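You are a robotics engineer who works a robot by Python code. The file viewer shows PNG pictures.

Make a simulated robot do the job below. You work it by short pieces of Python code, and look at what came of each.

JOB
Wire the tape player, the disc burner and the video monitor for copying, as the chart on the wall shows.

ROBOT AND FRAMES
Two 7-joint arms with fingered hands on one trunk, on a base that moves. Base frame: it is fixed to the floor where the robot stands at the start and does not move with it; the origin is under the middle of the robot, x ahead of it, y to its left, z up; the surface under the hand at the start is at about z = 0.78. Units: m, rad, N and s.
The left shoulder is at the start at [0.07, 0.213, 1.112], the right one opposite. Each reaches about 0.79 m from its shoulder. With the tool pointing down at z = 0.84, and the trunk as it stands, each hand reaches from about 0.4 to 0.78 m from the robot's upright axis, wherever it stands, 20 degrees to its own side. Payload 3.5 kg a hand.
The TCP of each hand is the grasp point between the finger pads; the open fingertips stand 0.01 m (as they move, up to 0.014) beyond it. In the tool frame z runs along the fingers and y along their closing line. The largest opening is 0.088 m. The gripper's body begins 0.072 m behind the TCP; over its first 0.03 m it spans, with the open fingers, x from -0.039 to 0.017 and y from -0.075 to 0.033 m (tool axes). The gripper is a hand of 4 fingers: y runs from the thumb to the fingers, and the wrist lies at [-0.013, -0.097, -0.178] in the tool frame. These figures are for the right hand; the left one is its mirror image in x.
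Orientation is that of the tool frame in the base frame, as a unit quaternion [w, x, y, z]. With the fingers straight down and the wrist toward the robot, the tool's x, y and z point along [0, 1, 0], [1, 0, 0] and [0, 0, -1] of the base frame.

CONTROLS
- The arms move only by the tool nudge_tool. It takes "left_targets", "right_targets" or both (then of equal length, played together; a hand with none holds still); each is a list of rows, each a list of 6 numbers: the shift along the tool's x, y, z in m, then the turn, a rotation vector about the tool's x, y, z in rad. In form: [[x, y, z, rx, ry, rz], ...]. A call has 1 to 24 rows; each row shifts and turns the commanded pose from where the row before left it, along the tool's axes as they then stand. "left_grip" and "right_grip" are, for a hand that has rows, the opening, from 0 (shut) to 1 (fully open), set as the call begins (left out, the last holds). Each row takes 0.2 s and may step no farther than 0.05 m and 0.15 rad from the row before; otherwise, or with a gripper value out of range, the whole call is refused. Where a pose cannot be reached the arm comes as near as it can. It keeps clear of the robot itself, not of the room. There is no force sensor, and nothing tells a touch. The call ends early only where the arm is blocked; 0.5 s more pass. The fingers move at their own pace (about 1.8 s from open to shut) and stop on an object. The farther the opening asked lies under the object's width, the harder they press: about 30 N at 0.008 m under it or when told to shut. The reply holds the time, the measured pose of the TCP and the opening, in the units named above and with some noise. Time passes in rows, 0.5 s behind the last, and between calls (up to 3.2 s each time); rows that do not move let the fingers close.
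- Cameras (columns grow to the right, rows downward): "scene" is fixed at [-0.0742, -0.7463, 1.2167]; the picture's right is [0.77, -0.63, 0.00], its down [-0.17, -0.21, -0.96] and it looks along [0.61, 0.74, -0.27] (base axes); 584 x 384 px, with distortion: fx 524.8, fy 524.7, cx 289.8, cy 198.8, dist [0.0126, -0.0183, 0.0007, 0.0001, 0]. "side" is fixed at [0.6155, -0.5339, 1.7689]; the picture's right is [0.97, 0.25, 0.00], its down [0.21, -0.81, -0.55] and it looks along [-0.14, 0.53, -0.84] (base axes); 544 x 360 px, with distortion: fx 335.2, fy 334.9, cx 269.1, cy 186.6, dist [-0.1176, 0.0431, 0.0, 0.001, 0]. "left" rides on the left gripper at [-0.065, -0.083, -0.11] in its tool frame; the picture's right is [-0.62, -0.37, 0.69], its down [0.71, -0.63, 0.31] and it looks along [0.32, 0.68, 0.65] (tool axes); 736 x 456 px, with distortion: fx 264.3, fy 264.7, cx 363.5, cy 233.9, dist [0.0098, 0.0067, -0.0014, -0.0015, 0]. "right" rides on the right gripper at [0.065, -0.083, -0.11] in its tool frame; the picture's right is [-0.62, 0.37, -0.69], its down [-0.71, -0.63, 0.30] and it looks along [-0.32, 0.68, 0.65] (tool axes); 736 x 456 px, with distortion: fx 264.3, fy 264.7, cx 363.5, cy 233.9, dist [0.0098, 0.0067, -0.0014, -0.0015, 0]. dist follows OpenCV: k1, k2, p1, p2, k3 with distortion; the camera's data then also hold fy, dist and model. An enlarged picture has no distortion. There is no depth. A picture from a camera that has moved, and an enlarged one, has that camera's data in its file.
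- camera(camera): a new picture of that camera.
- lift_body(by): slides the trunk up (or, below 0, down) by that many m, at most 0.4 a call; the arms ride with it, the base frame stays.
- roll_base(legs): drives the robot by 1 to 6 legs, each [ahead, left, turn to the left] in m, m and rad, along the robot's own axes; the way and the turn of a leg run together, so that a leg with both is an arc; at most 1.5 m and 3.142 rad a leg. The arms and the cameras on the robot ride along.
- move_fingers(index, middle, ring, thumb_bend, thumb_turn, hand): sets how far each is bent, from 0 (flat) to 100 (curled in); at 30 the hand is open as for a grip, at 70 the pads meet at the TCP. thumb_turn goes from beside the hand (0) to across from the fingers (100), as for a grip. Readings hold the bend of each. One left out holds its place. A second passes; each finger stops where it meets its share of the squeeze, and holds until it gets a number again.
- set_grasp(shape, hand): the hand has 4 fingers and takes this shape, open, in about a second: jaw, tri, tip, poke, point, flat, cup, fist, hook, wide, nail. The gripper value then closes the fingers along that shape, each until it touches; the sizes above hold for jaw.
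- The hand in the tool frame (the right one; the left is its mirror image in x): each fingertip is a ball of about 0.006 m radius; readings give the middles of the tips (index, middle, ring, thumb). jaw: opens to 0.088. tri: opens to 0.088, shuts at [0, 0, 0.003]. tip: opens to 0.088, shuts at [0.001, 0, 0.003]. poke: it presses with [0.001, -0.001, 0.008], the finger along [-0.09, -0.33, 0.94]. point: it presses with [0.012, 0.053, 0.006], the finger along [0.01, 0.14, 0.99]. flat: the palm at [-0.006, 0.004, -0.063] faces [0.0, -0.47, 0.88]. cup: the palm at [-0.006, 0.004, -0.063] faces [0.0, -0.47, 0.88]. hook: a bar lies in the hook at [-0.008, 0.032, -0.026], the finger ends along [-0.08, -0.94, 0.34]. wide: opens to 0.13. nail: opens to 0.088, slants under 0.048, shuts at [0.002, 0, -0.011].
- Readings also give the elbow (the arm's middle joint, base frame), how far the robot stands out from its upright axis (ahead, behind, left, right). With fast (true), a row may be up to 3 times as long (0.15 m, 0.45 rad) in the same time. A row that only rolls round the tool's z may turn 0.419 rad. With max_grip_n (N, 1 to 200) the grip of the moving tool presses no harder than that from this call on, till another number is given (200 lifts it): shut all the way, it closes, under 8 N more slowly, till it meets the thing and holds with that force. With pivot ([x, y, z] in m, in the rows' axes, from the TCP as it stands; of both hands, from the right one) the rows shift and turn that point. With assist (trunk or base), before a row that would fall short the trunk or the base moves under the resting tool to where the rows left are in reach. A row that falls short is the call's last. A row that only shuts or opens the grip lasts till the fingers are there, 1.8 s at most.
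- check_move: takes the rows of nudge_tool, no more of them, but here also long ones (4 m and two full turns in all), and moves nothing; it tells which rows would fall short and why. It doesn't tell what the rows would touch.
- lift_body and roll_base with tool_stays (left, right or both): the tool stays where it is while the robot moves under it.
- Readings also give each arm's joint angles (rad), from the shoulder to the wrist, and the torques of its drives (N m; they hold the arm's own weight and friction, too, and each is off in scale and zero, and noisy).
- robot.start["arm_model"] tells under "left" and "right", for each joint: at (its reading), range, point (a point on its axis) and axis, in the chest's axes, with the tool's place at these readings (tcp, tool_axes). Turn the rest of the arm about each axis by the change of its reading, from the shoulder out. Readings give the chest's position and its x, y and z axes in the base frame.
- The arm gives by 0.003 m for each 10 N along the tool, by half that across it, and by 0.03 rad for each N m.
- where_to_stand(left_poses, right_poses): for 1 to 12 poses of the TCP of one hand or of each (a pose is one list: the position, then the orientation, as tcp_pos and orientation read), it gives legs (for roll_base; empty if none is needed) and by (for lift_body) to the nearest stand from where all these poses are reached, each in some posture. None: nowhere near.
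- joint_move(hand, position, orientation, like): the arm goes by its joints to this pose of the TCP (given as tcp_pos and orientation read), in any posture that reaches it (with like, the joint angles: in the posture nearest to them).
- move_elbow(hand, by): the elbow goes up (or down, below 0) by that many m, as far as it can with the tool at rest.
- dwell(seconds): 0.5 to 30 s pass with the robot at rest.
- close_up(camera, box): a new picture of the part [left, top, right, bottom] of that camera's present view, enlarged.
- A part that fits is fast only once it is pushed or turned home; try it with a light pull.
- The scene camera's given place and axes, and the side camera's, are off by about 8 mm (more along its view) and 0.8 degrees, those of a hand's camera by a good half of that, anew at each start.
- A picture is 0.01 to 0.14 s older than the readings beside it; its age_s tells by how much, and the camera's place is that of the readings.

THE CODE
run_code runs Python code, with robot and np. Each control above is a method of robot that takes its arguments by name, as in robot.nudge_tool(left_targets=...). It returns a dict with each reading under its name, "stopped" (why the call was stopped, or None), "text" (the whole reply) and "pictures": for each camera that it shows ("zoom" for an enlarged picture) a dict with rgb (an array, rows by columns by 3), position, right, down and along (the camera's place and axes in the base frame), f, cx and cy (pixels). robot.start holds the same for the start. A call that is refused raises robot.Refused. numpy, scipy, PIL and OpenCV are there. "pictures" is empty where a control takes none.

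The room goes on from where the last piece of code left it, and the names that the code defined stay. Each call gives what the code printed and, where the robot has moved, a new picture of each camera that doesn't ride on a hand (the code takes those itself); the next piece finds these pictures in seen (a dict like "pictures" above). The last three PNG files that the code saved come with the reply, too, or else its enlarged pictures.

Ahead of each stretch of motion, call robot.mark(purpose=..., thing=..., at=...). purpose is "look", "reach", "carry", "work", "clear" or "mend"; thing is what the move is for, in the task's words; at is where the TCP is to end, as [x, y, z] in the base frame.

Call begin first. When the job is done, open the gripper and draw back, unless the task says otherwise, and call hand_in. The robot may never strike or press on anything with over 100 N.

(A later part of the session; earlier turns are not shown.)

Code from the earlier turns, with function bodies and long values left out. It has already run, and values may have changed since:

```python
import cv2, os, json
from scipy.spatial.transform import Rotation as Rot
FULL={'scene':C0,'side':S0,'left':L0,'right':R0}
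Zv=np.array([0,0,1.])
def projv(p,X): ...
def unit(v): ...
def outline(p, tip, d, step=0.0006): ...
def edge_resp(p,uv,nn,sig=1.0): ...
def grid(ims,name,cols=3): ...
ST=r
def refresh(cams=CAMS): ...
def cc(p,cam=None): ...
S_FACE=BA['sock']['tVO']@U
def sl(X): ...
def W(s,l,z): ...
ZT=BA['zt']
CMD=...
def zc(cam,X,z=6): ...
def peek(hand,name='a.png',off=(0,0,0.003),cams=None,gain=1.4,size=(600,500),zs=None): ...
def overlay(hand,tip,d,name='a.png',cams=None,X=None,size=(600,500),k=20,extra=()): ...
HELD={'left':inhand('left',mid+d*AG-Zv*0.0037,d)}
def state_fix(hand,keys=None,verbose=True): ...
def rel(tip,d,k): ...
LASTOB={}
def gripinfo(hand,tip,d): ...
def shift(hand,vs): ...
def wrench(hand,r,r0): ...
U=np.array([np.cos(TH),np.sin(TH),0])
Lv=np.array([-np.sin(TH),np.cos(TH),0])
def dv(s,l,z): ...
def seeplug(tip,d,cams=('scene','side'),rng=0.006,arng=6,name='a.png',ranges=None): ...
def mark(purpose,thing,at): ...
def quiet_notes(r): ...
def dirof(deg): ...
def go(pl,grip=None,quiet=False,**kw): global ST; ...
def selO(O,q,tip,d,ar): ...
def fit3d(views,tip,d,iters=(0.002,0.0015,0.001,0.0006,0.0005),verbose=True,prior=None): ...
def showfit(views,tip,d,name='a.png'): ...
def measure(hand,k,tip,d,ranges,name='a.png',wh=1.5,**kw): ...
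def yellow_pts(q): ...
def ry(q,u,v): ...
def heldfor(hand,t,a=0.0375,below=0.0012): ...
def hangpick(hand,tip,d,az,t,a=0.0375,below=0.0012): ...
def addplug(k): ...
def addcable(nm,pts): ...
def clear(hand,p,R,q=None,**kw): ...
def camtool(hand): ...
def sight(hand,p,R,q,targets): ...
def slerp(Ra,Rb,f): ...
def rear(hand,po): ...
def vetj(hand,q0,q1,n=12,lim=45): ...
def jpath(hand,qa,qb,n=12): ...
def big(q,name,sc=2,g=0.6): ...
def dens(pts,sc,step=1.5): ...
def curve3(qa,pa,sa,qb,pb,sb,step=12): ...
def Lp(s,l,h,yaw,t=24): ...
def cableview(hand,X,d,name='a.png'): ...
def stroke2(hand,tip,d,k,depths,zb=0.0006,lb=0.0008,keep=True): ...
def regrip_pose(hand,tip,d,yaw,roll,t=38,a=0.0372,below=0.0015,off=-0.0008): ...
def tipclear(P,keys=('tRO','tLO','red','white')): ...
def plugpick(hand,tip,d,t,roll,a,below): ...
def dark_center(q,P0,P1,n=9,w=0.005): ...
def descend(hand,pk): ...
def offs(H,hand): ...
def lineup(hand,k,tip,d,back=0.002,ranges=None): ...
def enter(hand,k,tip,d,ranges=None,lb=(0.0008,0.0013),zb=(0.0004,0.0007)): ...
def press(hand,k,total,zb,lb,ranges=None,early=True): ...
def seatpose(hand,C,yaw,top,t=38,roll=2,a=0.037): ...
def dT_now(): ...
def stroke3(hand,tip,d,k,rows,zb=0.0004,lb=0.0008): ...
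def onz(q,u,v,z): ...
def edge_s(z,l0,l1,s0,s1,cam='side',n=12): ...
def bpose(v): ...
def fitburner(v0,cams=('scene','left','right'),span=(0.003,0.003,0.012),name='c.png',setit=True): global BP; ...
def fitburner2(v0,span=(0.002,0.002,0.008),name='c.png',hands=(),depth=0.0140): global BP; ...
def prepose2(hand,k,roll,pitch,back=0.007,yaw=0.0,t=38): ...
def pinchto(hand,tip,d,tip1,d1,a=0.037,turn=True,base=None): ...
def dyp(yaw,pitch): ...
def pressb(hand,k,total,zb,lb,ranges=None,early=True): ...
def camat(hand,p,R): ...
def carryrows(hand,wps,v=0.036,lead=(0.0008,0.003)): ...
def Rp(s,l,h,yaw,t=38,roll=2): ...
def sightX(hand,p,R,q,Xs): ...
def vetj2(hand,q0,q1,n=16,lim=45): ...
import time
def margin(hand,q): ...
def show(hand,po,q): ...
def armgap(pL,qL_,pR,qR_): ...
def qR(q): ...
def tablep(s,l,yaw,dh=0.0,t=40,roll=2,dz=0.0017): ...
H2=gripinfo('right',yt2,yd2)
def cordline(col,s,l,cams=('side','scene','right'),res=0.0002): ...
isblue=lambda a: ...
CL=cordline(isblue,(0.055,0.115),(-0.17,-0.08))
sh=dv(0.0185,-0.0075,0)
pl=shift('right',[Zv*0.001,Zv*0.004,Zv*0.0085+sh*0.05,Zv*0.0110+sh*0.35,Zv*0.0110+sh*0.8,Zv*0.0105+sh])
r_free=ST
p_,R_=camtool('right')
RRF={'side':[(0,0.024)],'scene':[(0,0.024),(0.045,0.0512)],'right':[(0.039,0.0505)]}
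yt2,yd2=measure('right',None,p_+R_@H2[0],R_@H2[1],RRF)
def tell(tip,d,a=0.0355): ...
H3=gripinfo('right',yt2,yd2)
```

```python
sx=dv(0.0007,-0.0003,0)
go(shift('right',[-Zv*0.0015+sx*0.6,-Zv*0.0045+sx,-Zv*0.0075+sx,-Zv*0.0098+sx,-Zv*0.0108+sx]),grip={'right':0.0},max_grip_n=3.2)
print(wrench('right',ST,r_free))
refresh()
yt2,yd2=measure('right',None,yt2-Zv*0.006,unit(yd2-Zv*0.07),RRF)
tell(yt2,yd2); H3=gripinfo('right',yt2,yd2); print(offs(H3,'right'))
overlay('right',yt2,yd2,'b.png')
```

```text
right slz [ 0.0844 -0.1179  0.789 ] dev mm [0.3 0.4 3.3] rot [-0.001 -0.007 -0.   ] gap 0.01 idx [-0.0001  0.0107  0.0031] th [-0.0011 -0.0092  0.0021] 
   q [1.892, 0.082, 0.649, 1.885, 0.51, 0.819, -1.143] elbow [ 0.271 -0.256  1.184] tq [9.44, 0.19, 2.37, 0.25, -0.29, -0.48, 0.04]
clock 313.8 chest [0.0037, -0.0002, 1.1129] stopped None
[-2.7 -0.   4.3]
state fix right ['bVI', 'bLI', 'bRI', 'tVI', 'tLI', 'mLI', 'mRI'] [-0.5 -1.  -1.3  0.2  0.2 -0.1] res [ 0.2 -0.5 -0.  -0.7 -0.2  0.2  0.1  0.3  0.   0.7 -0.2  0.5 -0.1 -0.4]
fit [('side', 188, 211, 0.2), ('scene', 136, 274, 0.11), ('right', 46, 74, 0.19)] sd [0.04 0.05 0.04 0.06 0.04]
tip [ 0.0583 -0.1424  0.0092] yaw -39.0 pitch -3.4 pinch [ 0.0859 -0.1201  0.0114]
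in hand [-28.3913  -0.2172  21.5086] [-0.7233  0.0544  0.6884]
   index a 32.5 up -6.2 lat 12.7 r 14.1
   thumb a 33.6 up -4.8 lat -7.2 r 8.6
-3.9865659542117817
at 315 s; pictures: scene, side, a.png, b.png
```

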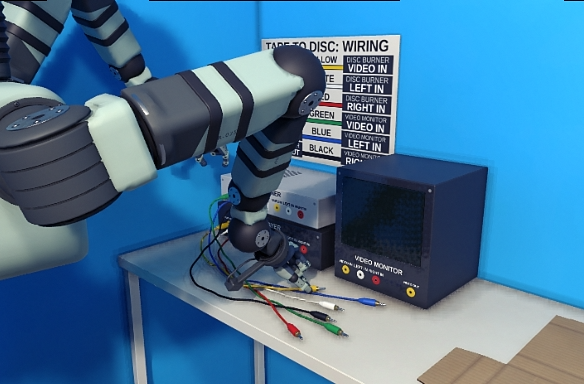

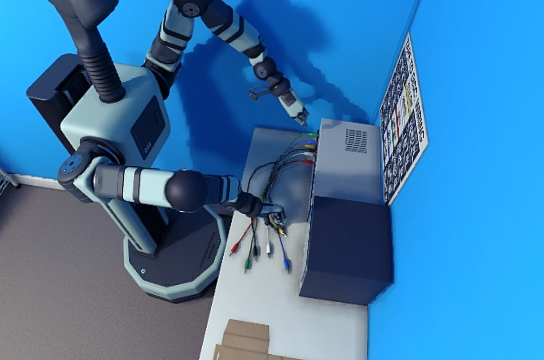

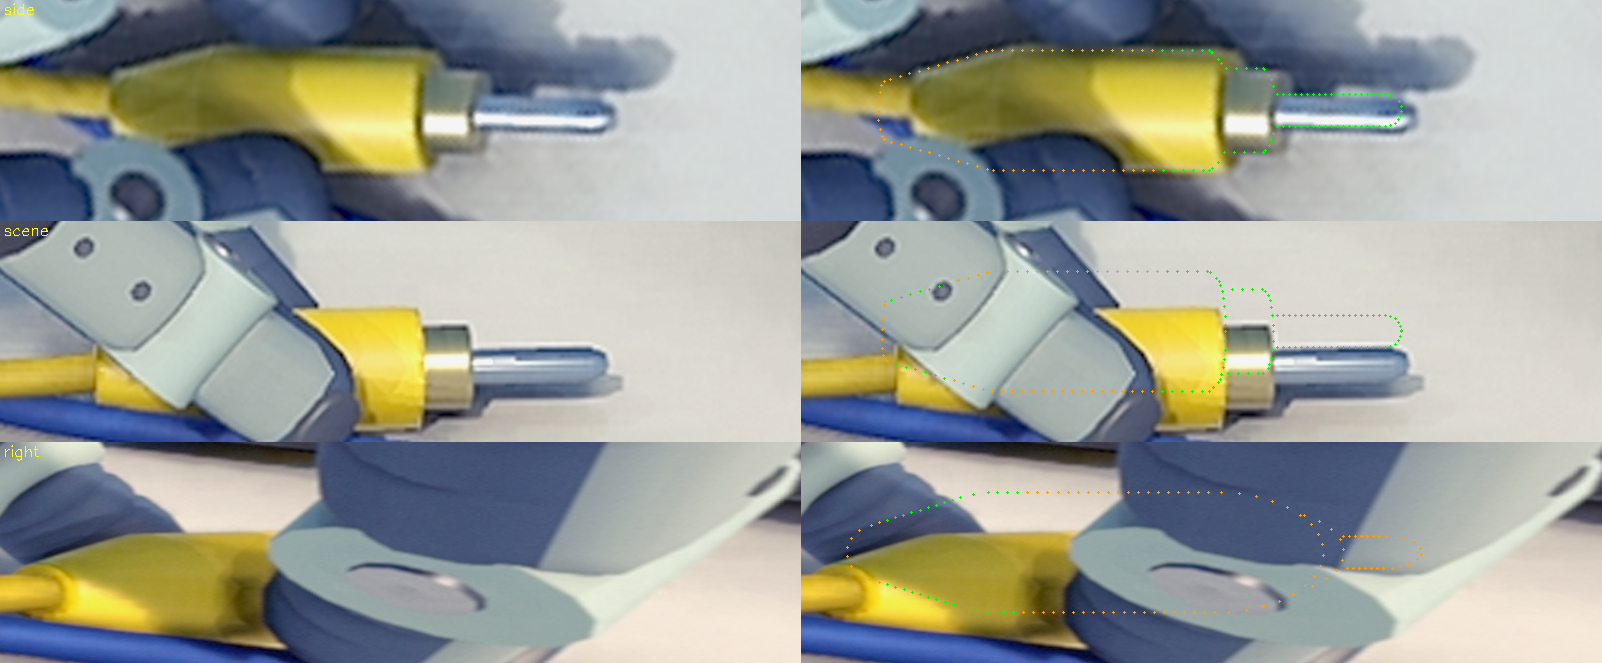

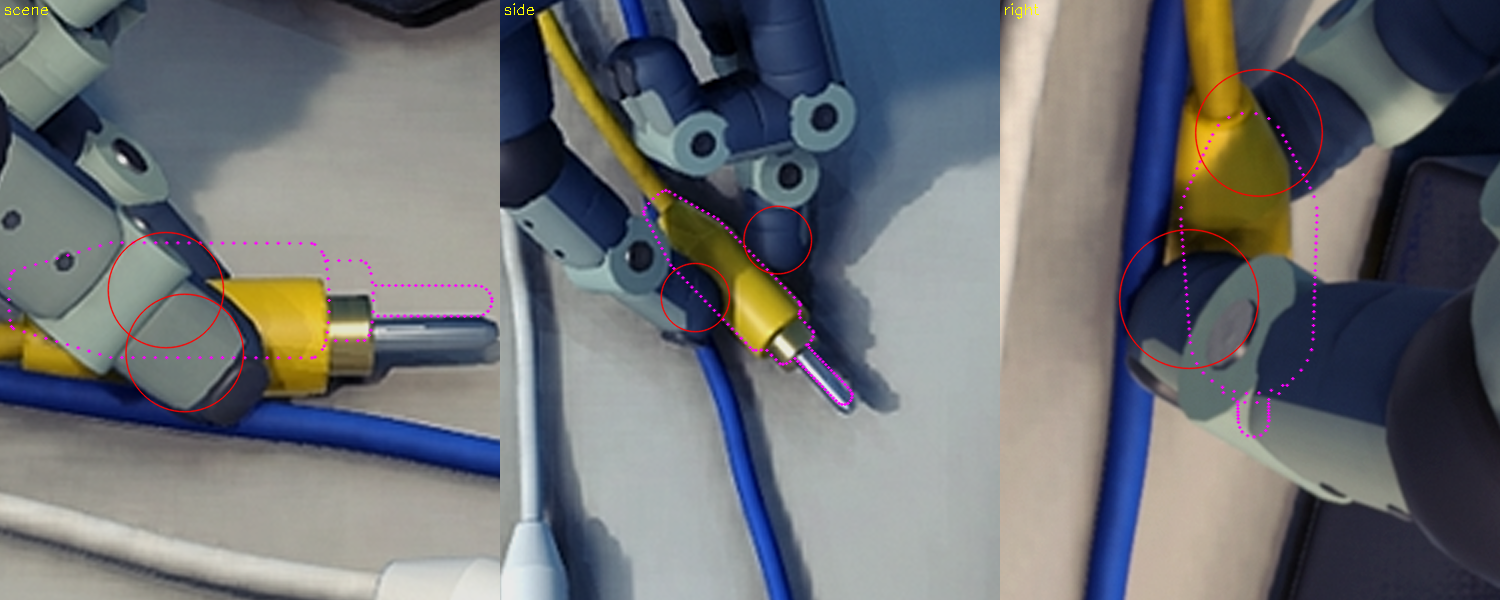

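```python
def views(tip,d,ranges,wh=1.5):
    V=[]
    for cam,ar in ranges.items():
        if not ar: continue
        if cam in('left','right'):
            fx,ob,n=state_fix(cam,verbose=False); LASTOB[cam]=ob
            X=tip-d*0.028; f=cc(FULL[cam],cam); dist=(X-f['position'])@f['along']; q=zc(cam,X,min(6,max(1.5,dist*24)))
            if q is not None: V.append((fx(q),ar,wh))
        else: V.append((zc(cam,tip-d*0.022),ar,1))
    return V
def measure2(k,tip,d,ranges,name='a.png',rt=0.0035,ra=9,N=30000,seed=0):
    V=views(tip,d,ranges); rs=np.random.default_rng(seed); e1=unit(np.cross(Zv,d)); e2=np.cross(d,e1); C=tip-d*0.03
    Os=[]
    for q,ar,w in V:
        O=outline(q,tip,d,0.0015); Os.append(O[selO(O,q,tip,d,ar)])
    def score(Gs,sig):
        D=d+np.radians(Gs[:,3:4])*e1+np.radians(Gs[:,4:5])*e2; D/=np.linalg.norm(D,axis=1,keepdims=True); Tp=C+Gs[:,:1]*d+Gs[:,1:2]*e1+Gs[:,2:3]*e2+D*0.03; sc=0
        for (q,ar,w),O in zip(V,Os):
            if len(O)==0: continue
            mmpx=q['f']/((C-q['position'])@q['along'])/1000
            P=Tp[:,None]-O[None,:,:1]*D[:,None]+O[None,:,1:4]; sc=sc+np.sqrt(edge_resp(q,projv(q,P),O[None,:,6:8],round(max(1.0,sig*mmpx)*2)/2)*max(1.0,sig*mmpx)).mean(1)
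        return sc,Tp,D
    Gs=rs.uniform(-1,1,(N,5))*[rt,rt,rt,ra,ra]; sc,_,_=score(Gs,0.6)
    for sd_,sig in [(1,0.5),(0.5,0.35),(0.25,0.25)]:
        top=Gs[np.argsort(-sc)[:60]]; Gs=np.vstack([top,np.repeat(top,100,0)+rs.normal(size=(6000,5))*sd_*[.0006,.0006,.0006,1.5,1.5]]); sc,Tp,D=score(Gs,sig)
    i=sc.argmax(); t_,d_=fit3d(V,Tp[i],D[i],iters=(0.0007,0.0005,0.0005))
    if k: rel(t_,d_,k)
    else: tell(t_,d_)
    showfit(V,t_,d_,name); return t_,d_
t0=time.time(); yt2,yd2=measure2(None,yt2-Zv*0.002,yd2,RRF); print(time.time()-t0)
H3=gripinfo('right',yt2,yd2); print(offs(H3,'right'))
```

```text
fit [('side', 206, 211, 0.16), ('scene', 256, 274, 0.12), ('right', 66, 71, 0.16)] sd [0.03 0.04 0.04 0.06 0.05]
tip [ 0.0572 -0.1416  0.0049] yaw -38.8 pitch -3.0 pinch [ 0.0848 -0.1193  0.0068]
21.100805044174194
in hand [-25.848    1.3222  24.9806] [-0.7282  0.0576  0.6829]
   index a 33.2 up -1.7 lat 11.3 r 11.4
   thumb a 34.3 up -0.2 lat -8.6 r 8.6
0.5380543470101286
at 315 s; pictures: a.png
```

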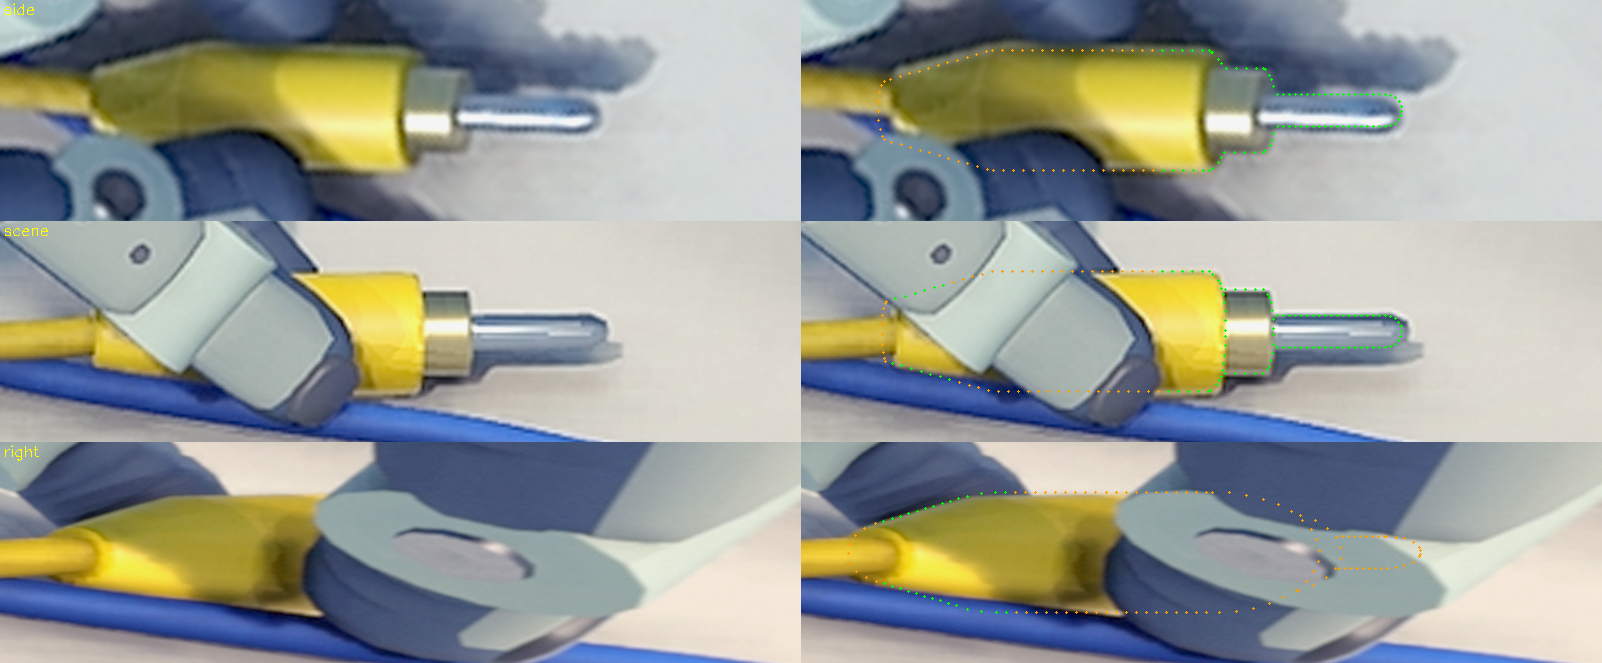

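```python
CL2=cordline(isblue,(0.06,0.125),(-0.17,-0.06))
for k_,v_ in CL2.items(): print(k_); print(v_.round(4).T[:2])
big(zc('right',yt2-yd2*0.04,2.0),'b.png',sc=2)
```

```text
side
[[-0.062  -0.067  -0.137  -0.142  -0.147  -0.152  -0.157  -0.162  -0.167 ]
 [ 0.1103  0.1083  0.0836  0.081   0.0787  0.0769  0.075   0.0729  0.0706]]
scene
[[-0.062  -0.067  -0.072  -0.077  -0.082  -0.102  -0.107  -0.112  -0.117  -0.137  -0.142  -0.147  -0.152  -0.157  -0.162  -0.167 ]
 [ 0.1091  0.1067  0.105   0.1034  0.1015  0.1018  0.0987  0.097   0.095   0.0839  0.0812  0.079   0.0774  0.0755  0.0734  0.071 ]]
right
[[-0.062  -0.067  -0.072  -0.077  -0.082  -0.107  -0.112  -0.117  -0.137  -0.142  -0.147  -0.152  -0.157  -0.162  -0.167 ]
 [ 0.1072  0.1047  0.1028  0.1014  0.1     0.0981  0.0967  0.0942  0.0853  0.0807  0.0787  0.077   0.0752  0.0731  0.0706]]
at 315 s; pictures: a.png, b.png
```

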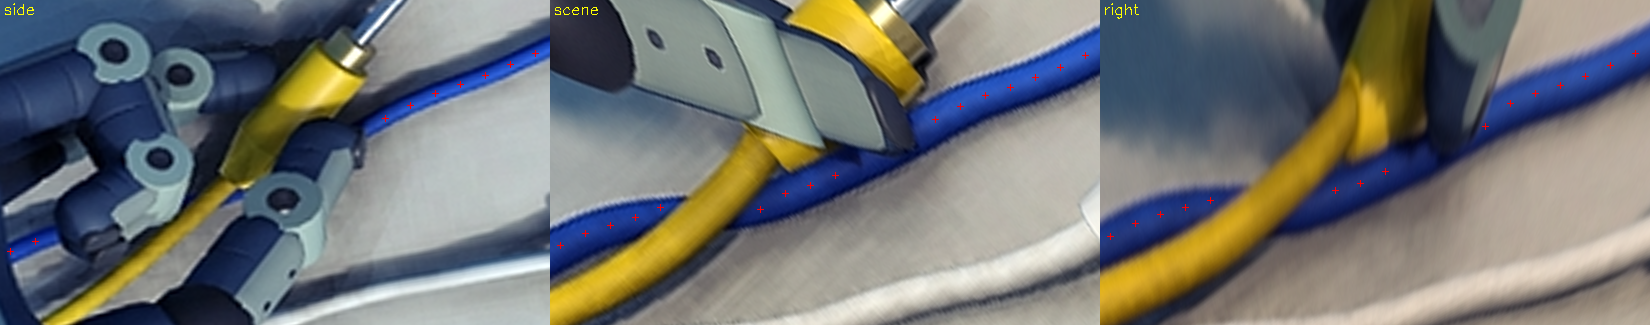

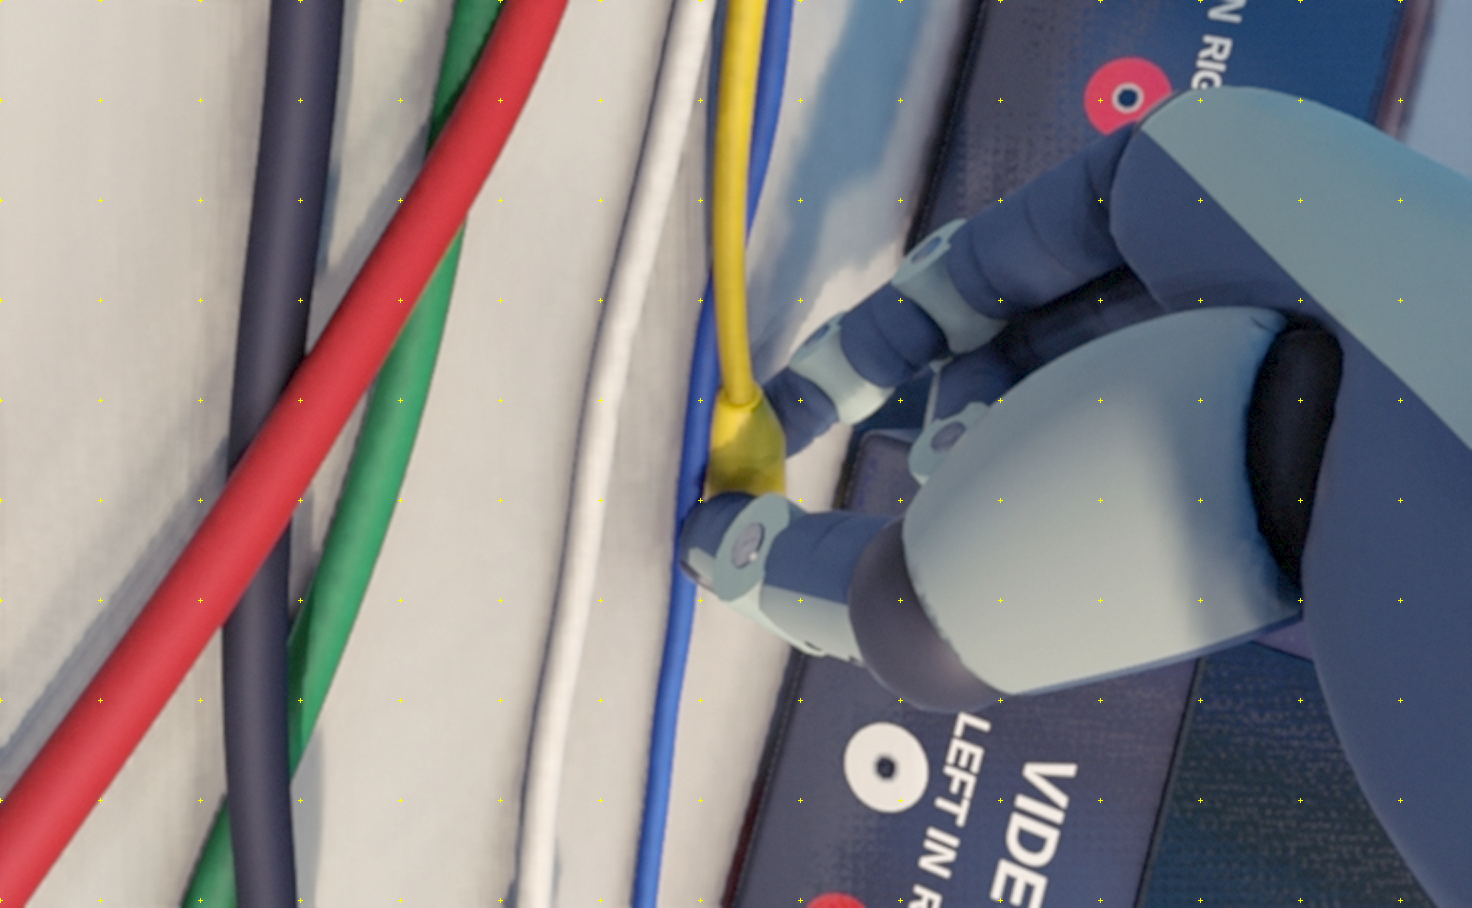

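```python
def about(po,C,yaw=0.0,v=np.zeros(3)):
    Rz=Rot.from_rotvec(Zv*np.radians(yaw)).as_matrix(); return (C+Rz@(po[0]-C)+v,Rz@po[1])
HELD['right']=H3
C=yt2-yd2*0.035; sh=dv(0.0062,-0.0015,0); c0=tuple(CMD['right'])
pl={'right':[about(c0,C,9*f,sh*f+Zv*z) for f,z in ((0,0.001),(0,0.004),(0.1,0.008),(0.6,0.0102),(1,0.0102))]}
go(pl,grip={'right':0.0},max_grip_n=6)
refresh()
p_,R_=camtool('right')
yt2,yd2=measure2(None,p_+R_@H3[0],R_@H3[1],RRF,name='b.png',N=12000,rt=0.0025,ra=7)
H3=gripinfo('right',yt2,yd2); print(offs(H3,'right'))
CL2=cordline(isblue,(0.06,0.125),(-0.17,-0.06))
for k_,v_ in CL2.items(): print(k_); print(v_.round(4).T[:2])
```

```text
right slz [ 0.0912 -0.1206  0.7972] dev mm [ 0.7 -0.8  1.3] rot [-0.006 -0.003  0.003] gap 0.0075 idx [0.0005 0.0101 0.0029] th [ 0.0013 -0.0108  0.0026] 
   q [1.96, 0.141, 0.538, 1.96, 0.206, 0.775, -1.433] elbow [ 0.282 -0.278  1.202] tq [13.35, 0.43, 3.11, -1.59, -0.62, 0.36, -0.03]
clock 316.3 chest [0.0026, 0.0012, 1.1125] stopped None
fit [('side', 204, 211, 0.19), ('scene', 263, 273, 0.1), ('right', 71, 71, 0.05)] sd [0.03 0.04 0.04 0.05 0.04]
tip [ 0.0628 -0.1413  0.0079] yaw -34.2 pitch -5.7 pinch [ 0.092  -0.1214  0.0114]
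in hand [-23.2346  -1.398   27.576 ] [-0.6975 -0.0192  0.7163]
   index a 34.5 up 0.2 lat 10.8 r 10.8
   thumb a 34.8 up -0.2 lat -10.1 r 10.1
2.591806511487535
side
[[-0.137  -0.142  -0.147  -0.152  -0.157  -0.162  -0.167 ]
 [ 0.0868  0.0841  0.0817  0.0797  0.0777  0.0752  0.0726]]
scene
[[-0.062  -0.067  -0.072  -0.102  -0.107  -0.112  -0.117  -0.122  -0.127  -0.132  -0.137  -0.142  -0.147  -0.152  -0.157  -0.162  -0.167 ]
 [ 0.1089  0.1073  0.1055  0.1026  0.1008  0.0987  0.0964  0.0944  0.0937  0.0895  0.0869  0.0842  0.082   0.08    0.078   0.0757  0.0731]]
right
[[-0.137  -0.142  -0.147  -0.152  -0.157  -0.162  -0.167 ]
 [ 0.0861  0.0835  0.0814  0.0794  0.0777  0.0753  0.0726]]
at 316 s; pictures: scene, side, b.png, a.png
```

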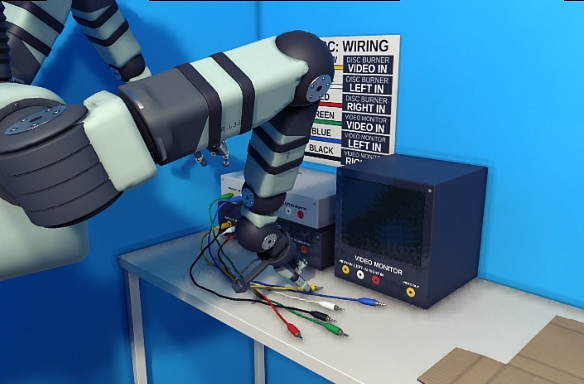

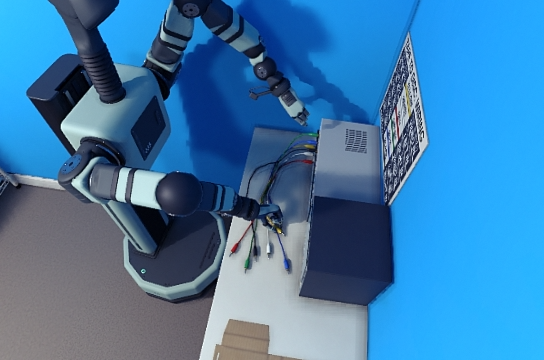

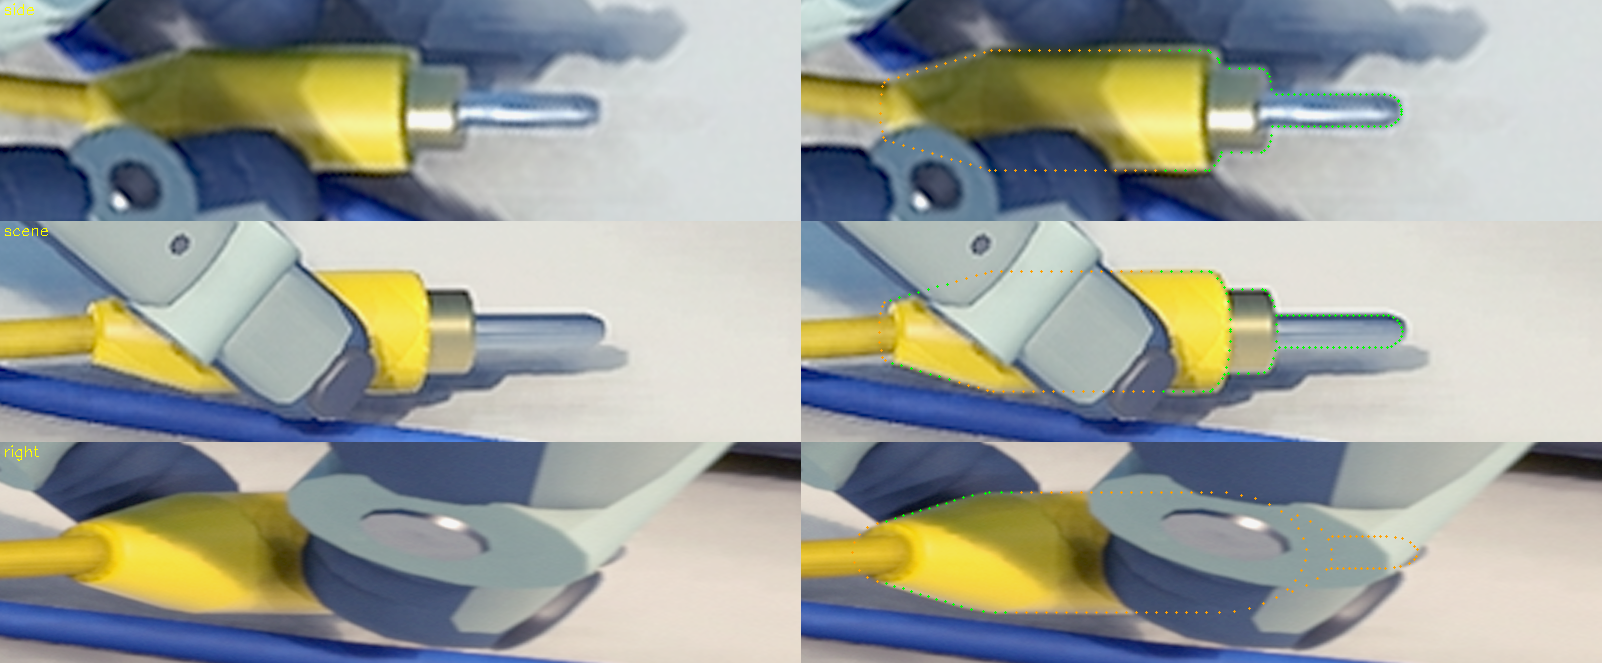

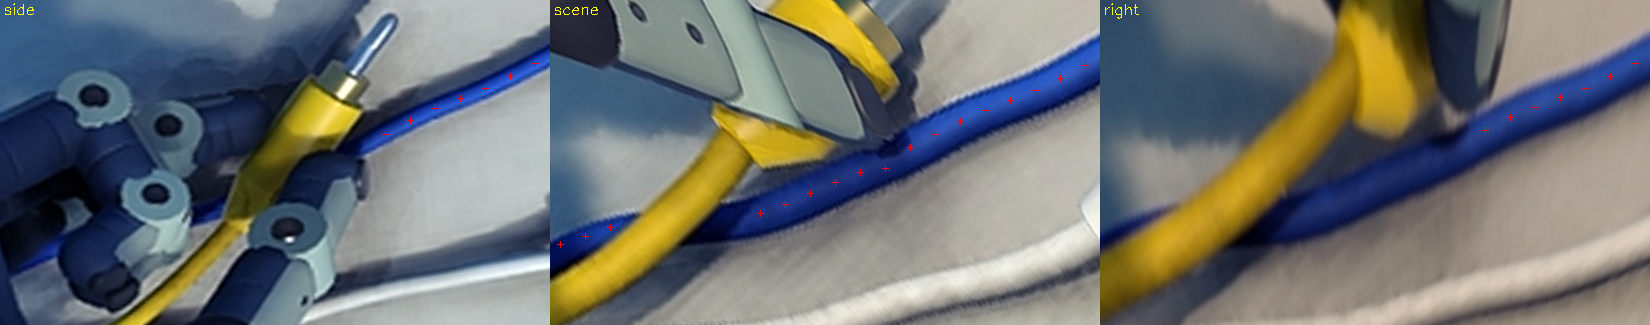

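```python
sx=dv(0.0016,-0.0005,0)
go(shift('right',[sx*0.8-Zv*0.0005,sx-Zv*0.0014]),quiet=True)
go(shift('right',[0*Zv,-Zv*0.001,-Zv*0.004,-Zv*0.0058]),grip={'right':0.15})
refresh()
yt2,yd2=measure2(None,yt2+sx-Zv*0.003,unit(yd2-Zv*0.03),RRF,name='b.png',N=16000,rt=0.003,ra=8)
H3=gripinfo('right',yt2,yd2); print(offs(H3,'right'))
CL2=cordline(isblue,(0.06,0.125),(-0.17,-0.06))
for k_,v_ in CL2.items(): print(k_); print(v_.round(4).T[:2])
```

```text
right slz [ 0.0939 -0.1208  0.7911] dev mm [ 1.7 -0.5  2.4] rot [-0.005 -0.001  0.001] gap 0.0123 idx [0.001  0.0122 0.0043] th [-0.0005 -0.0141  0.0028] 
   q [1.943, 0.138, 0.525, 1.953, 0.187, 0.789, -1.443] elbow [ 0.28  -0.276  1.194] tq [12.17, 0.35, 2.57, -1.16, -0.36, 0.23, 0.02]
clock 319.1 chest [0.0022, 0.0014, 1.1126] stopped None
fit [('side', 166, 210, 0.29), ('scene', 209, 276, 0.1), ('right', 69, 69, 0.09)] sd [0.05 0.07 0.05 0.11 0.05]
tip [ 0.0704 -0.1487  0.007 ] yaw -48.7 pitch -5.1 pinch [ 0.0937 -0.1221  0.0101]
in hand [-25.3119 -10.5238  22.8944] [-0.6694 -0.2678  0.6929]
   index a 36.6 up -6.0 lat 13.4 r 14.7
   thumb a 29.6 up -3.9 lat -11.9 r 12.5
-2.2139673259937864
side
[[-0.077  -0.142  -0.147  -0.152  -0.157  -0.162  -0.167 ]
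 [ 0.1079  0.0844  0.0821  0.0799  0.0777  0.0752  0.0727]]
scene
[[-0.062  -0.092  -0.097  -0.102  -0.107  -0.112  -0.137  -0.142  -0.147  -0.152  -0.157  -0.162  -0.167 ]
 [ 0.1087  0.1051  0.1036  0.1027  0.1009  0.0992  0.0851  0.0845  0.0823  0.0803  0.0782  0.0758  0.073 ]]
right
[[-0.147  -0.152  -0.157  -0.162  -0.167 ]
 [ 0.0816  0.0798  0.0779  0.0753  0.0728]]
at 319 s; pictures: scene, side, b.png, a.png
```

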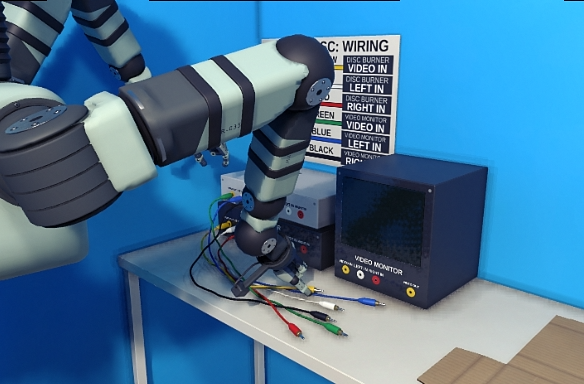

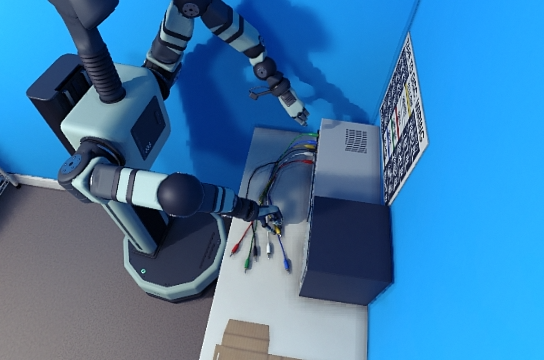

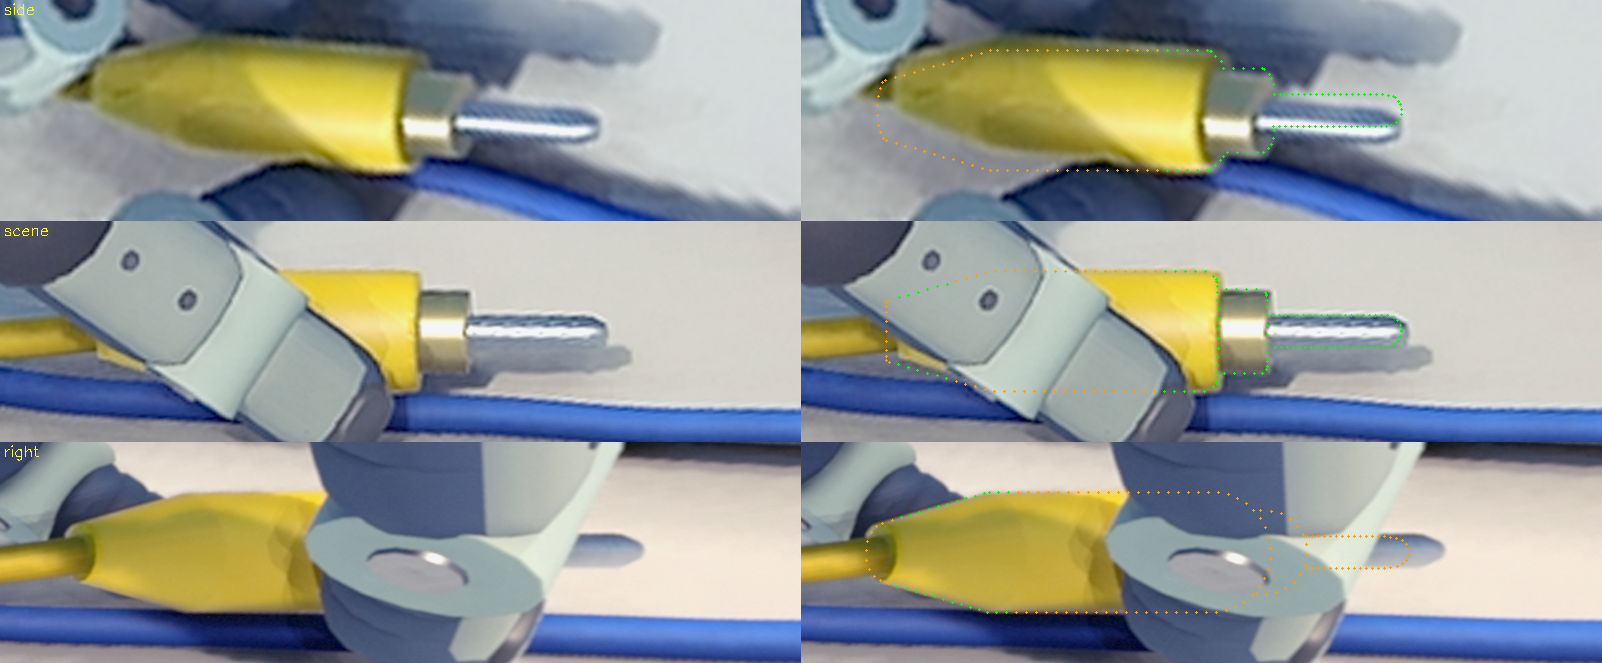

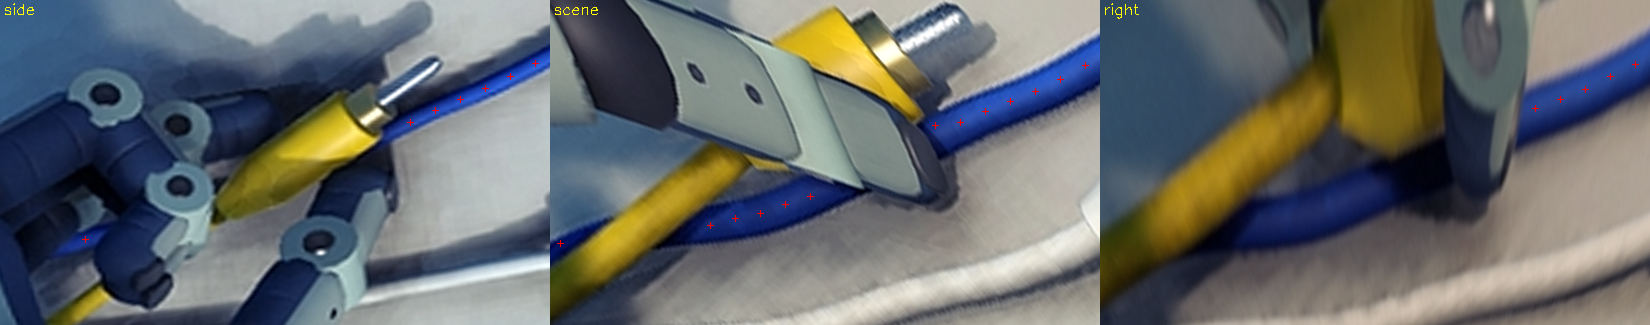

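```python
C=yt2-yd2*0.034; c0=tuple(CMD['right'])
go({'right':[about(c0,C,-7*f,Zv*0.0004*f) for f in (0.6,1.0)]},grip={'right':0.0},max_grip_n=10)
refresh()
C=W(0.0937,-0.1221,ZT+0.010); dd=unit(dirof(-45)-Zv*0.09)
yt2,yd2=measure2(None,C+dd*0.0355,dd,RRF,name='b.png',N=20000,rt=0.003,ra=10)
H3=gripinfo('right',yt2,yd2); print(offs(H3,'right'))
overlay('right',yt2,yd2,'a.png')
```

```text
right slz [ 0.0921 -0.1207  0.7899] dev mm [ 0.3 -0.3  0.8] rot [-0.006  0.001 -0.   ] gap 0.0075 idx [0.0025 0.0031 0.0007] th [-0.0008 -0.0038  0.0014] 
   q [1.908, 0.106, 0.63, 1.929, 0.456, 0.826, -1.204] elbow [ 0.276 -0.264  1.191] tq [12.73, -0.3, 3.37, -1.07, -0.27, 0.43, 0.03]
clock 320.2 chest [0.0025, 0.0013, 1.1125] stopped None
fit [('side', 157, 208, 0.16), ('scene', 172, 278, 0.19), ('right', 51, 67, 0.22)] sd [0.04 0.05 0.05 0.12 0.06]
tip [ 0.0756 -0.1449 -0.0018] yaw -53.9 pitch -15.4 pinch [ 0.0958 -0.1173  0.0076]
in hand [-15.8017  -7.5139  25.0692] [-0.54   -0.2236  0.8114]
   index a 32.0 up -1.7 lat 3.5 r 3.9
   thumb a 28.1 up 0.6 lat -2.6 r 2.7
0.7150716439583131
at 322 s; pictures: scene, side, b.png, a.png
```

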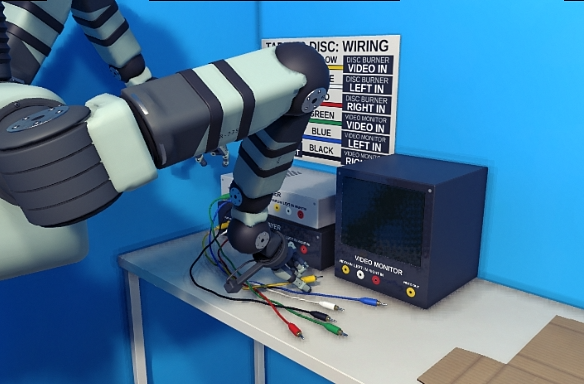

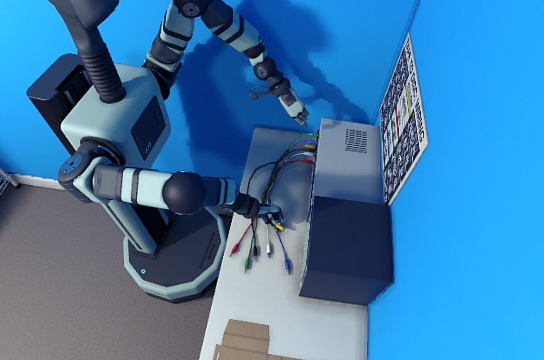

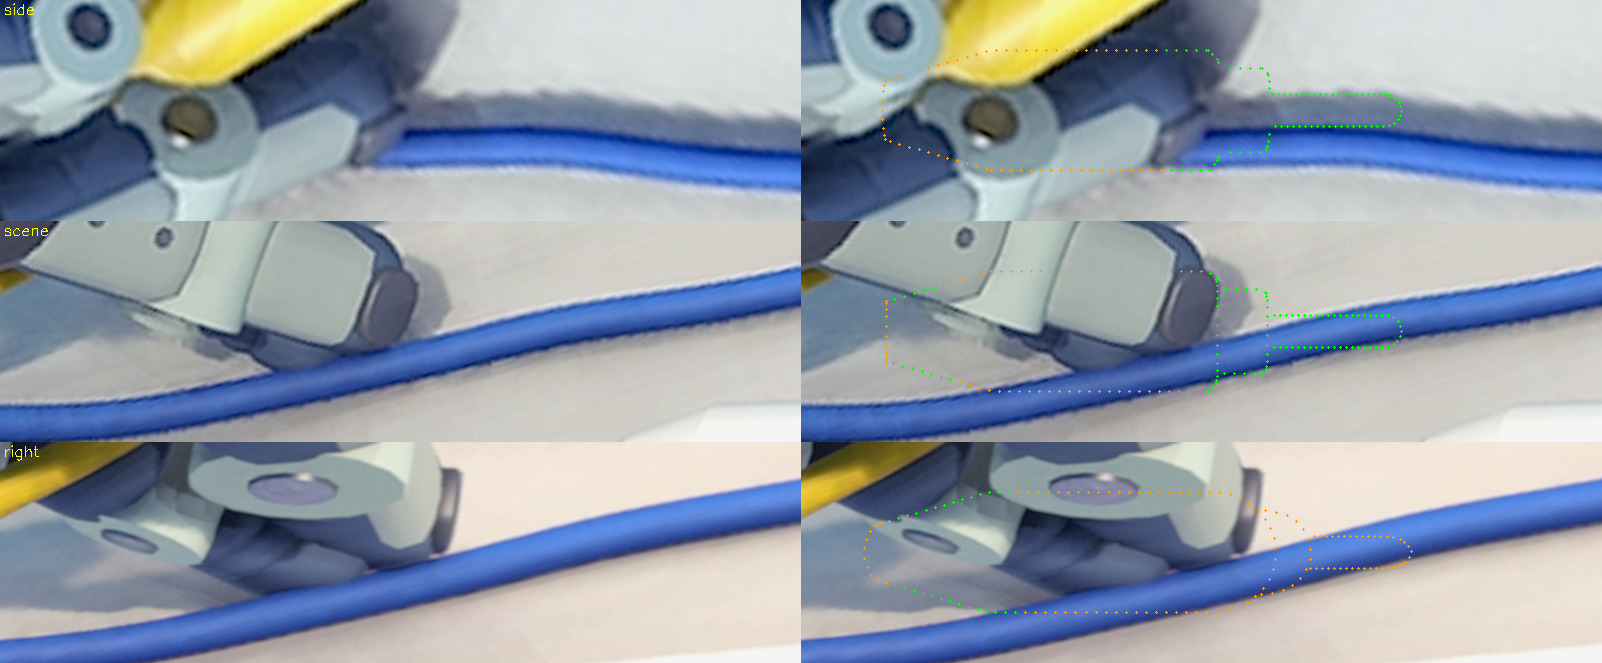

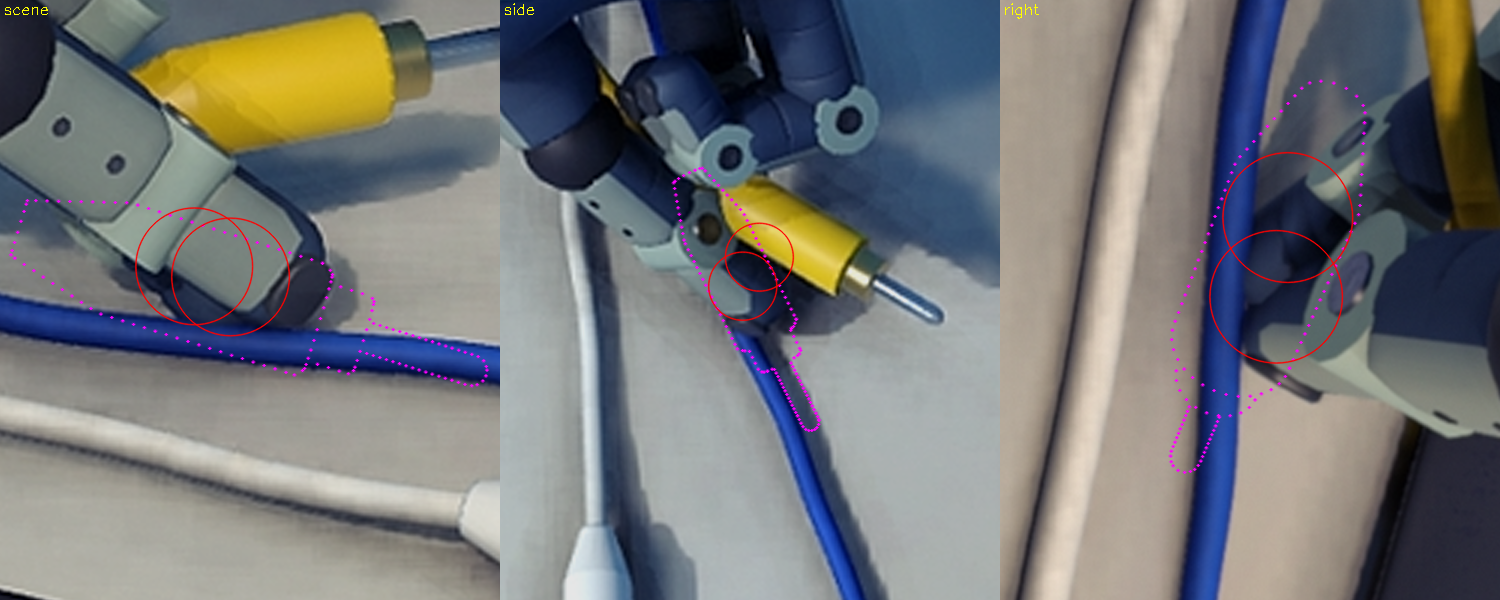

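```python
dd=unit(dirof(-58)+Zv*0.15); C=W(0.092,-0.122,ZT+0.025)
RR2={'side':[(0,0.038)],'scene':[(0,0.042)]}
yt2,yd2=measure2(None,C+dd*0.0355,dd,RR2,name='b.png',N=30000,rt=0.007,ra=12)
H3=gripinfo('right',yt2,yd2); print(offs(H3,'right'))
big(zc('right',yt2-yd2*0.05,2.0),'a.png',sc=2)
peek('right','c.png',off=(0,0,-0.012),cams=('scene','side'),size=(700,750)); print(ST['right_bend'],ST['right_fingertips'])
```

```text
fit [('side', 241, 283, 0.28), ('scene', 288, 311, 0.1)] sd [0.05 0.05 0.03 0.09 0.05]
tip [ 0.0843 -0.1581  0.0437] yaw -68.4 pitch 20.6 pinch [ 0.0965 -0.1272  0.0312]
in hand [-46.0394 -24.8882  -8.1009] [-0.8452 -0.4603  0.2717]
   index a 51.5 up -23.2 lat 4.8 r 23.7
   thumb a 45.4 up -22.9 lat 0.2 r 22.9
-19.35590135119139
[72.0, 95.0, 97.0, 75.0, 100.0] [[0.0025, 0.0031, 0.0007], [-0.0063, -0.0024, -0.043], [-0.0203, -0.0059, -0.0496], [-0.0008, -0.0038, 0.0014]]
at 322 s; pictures: b.png, a.png, c.png
```

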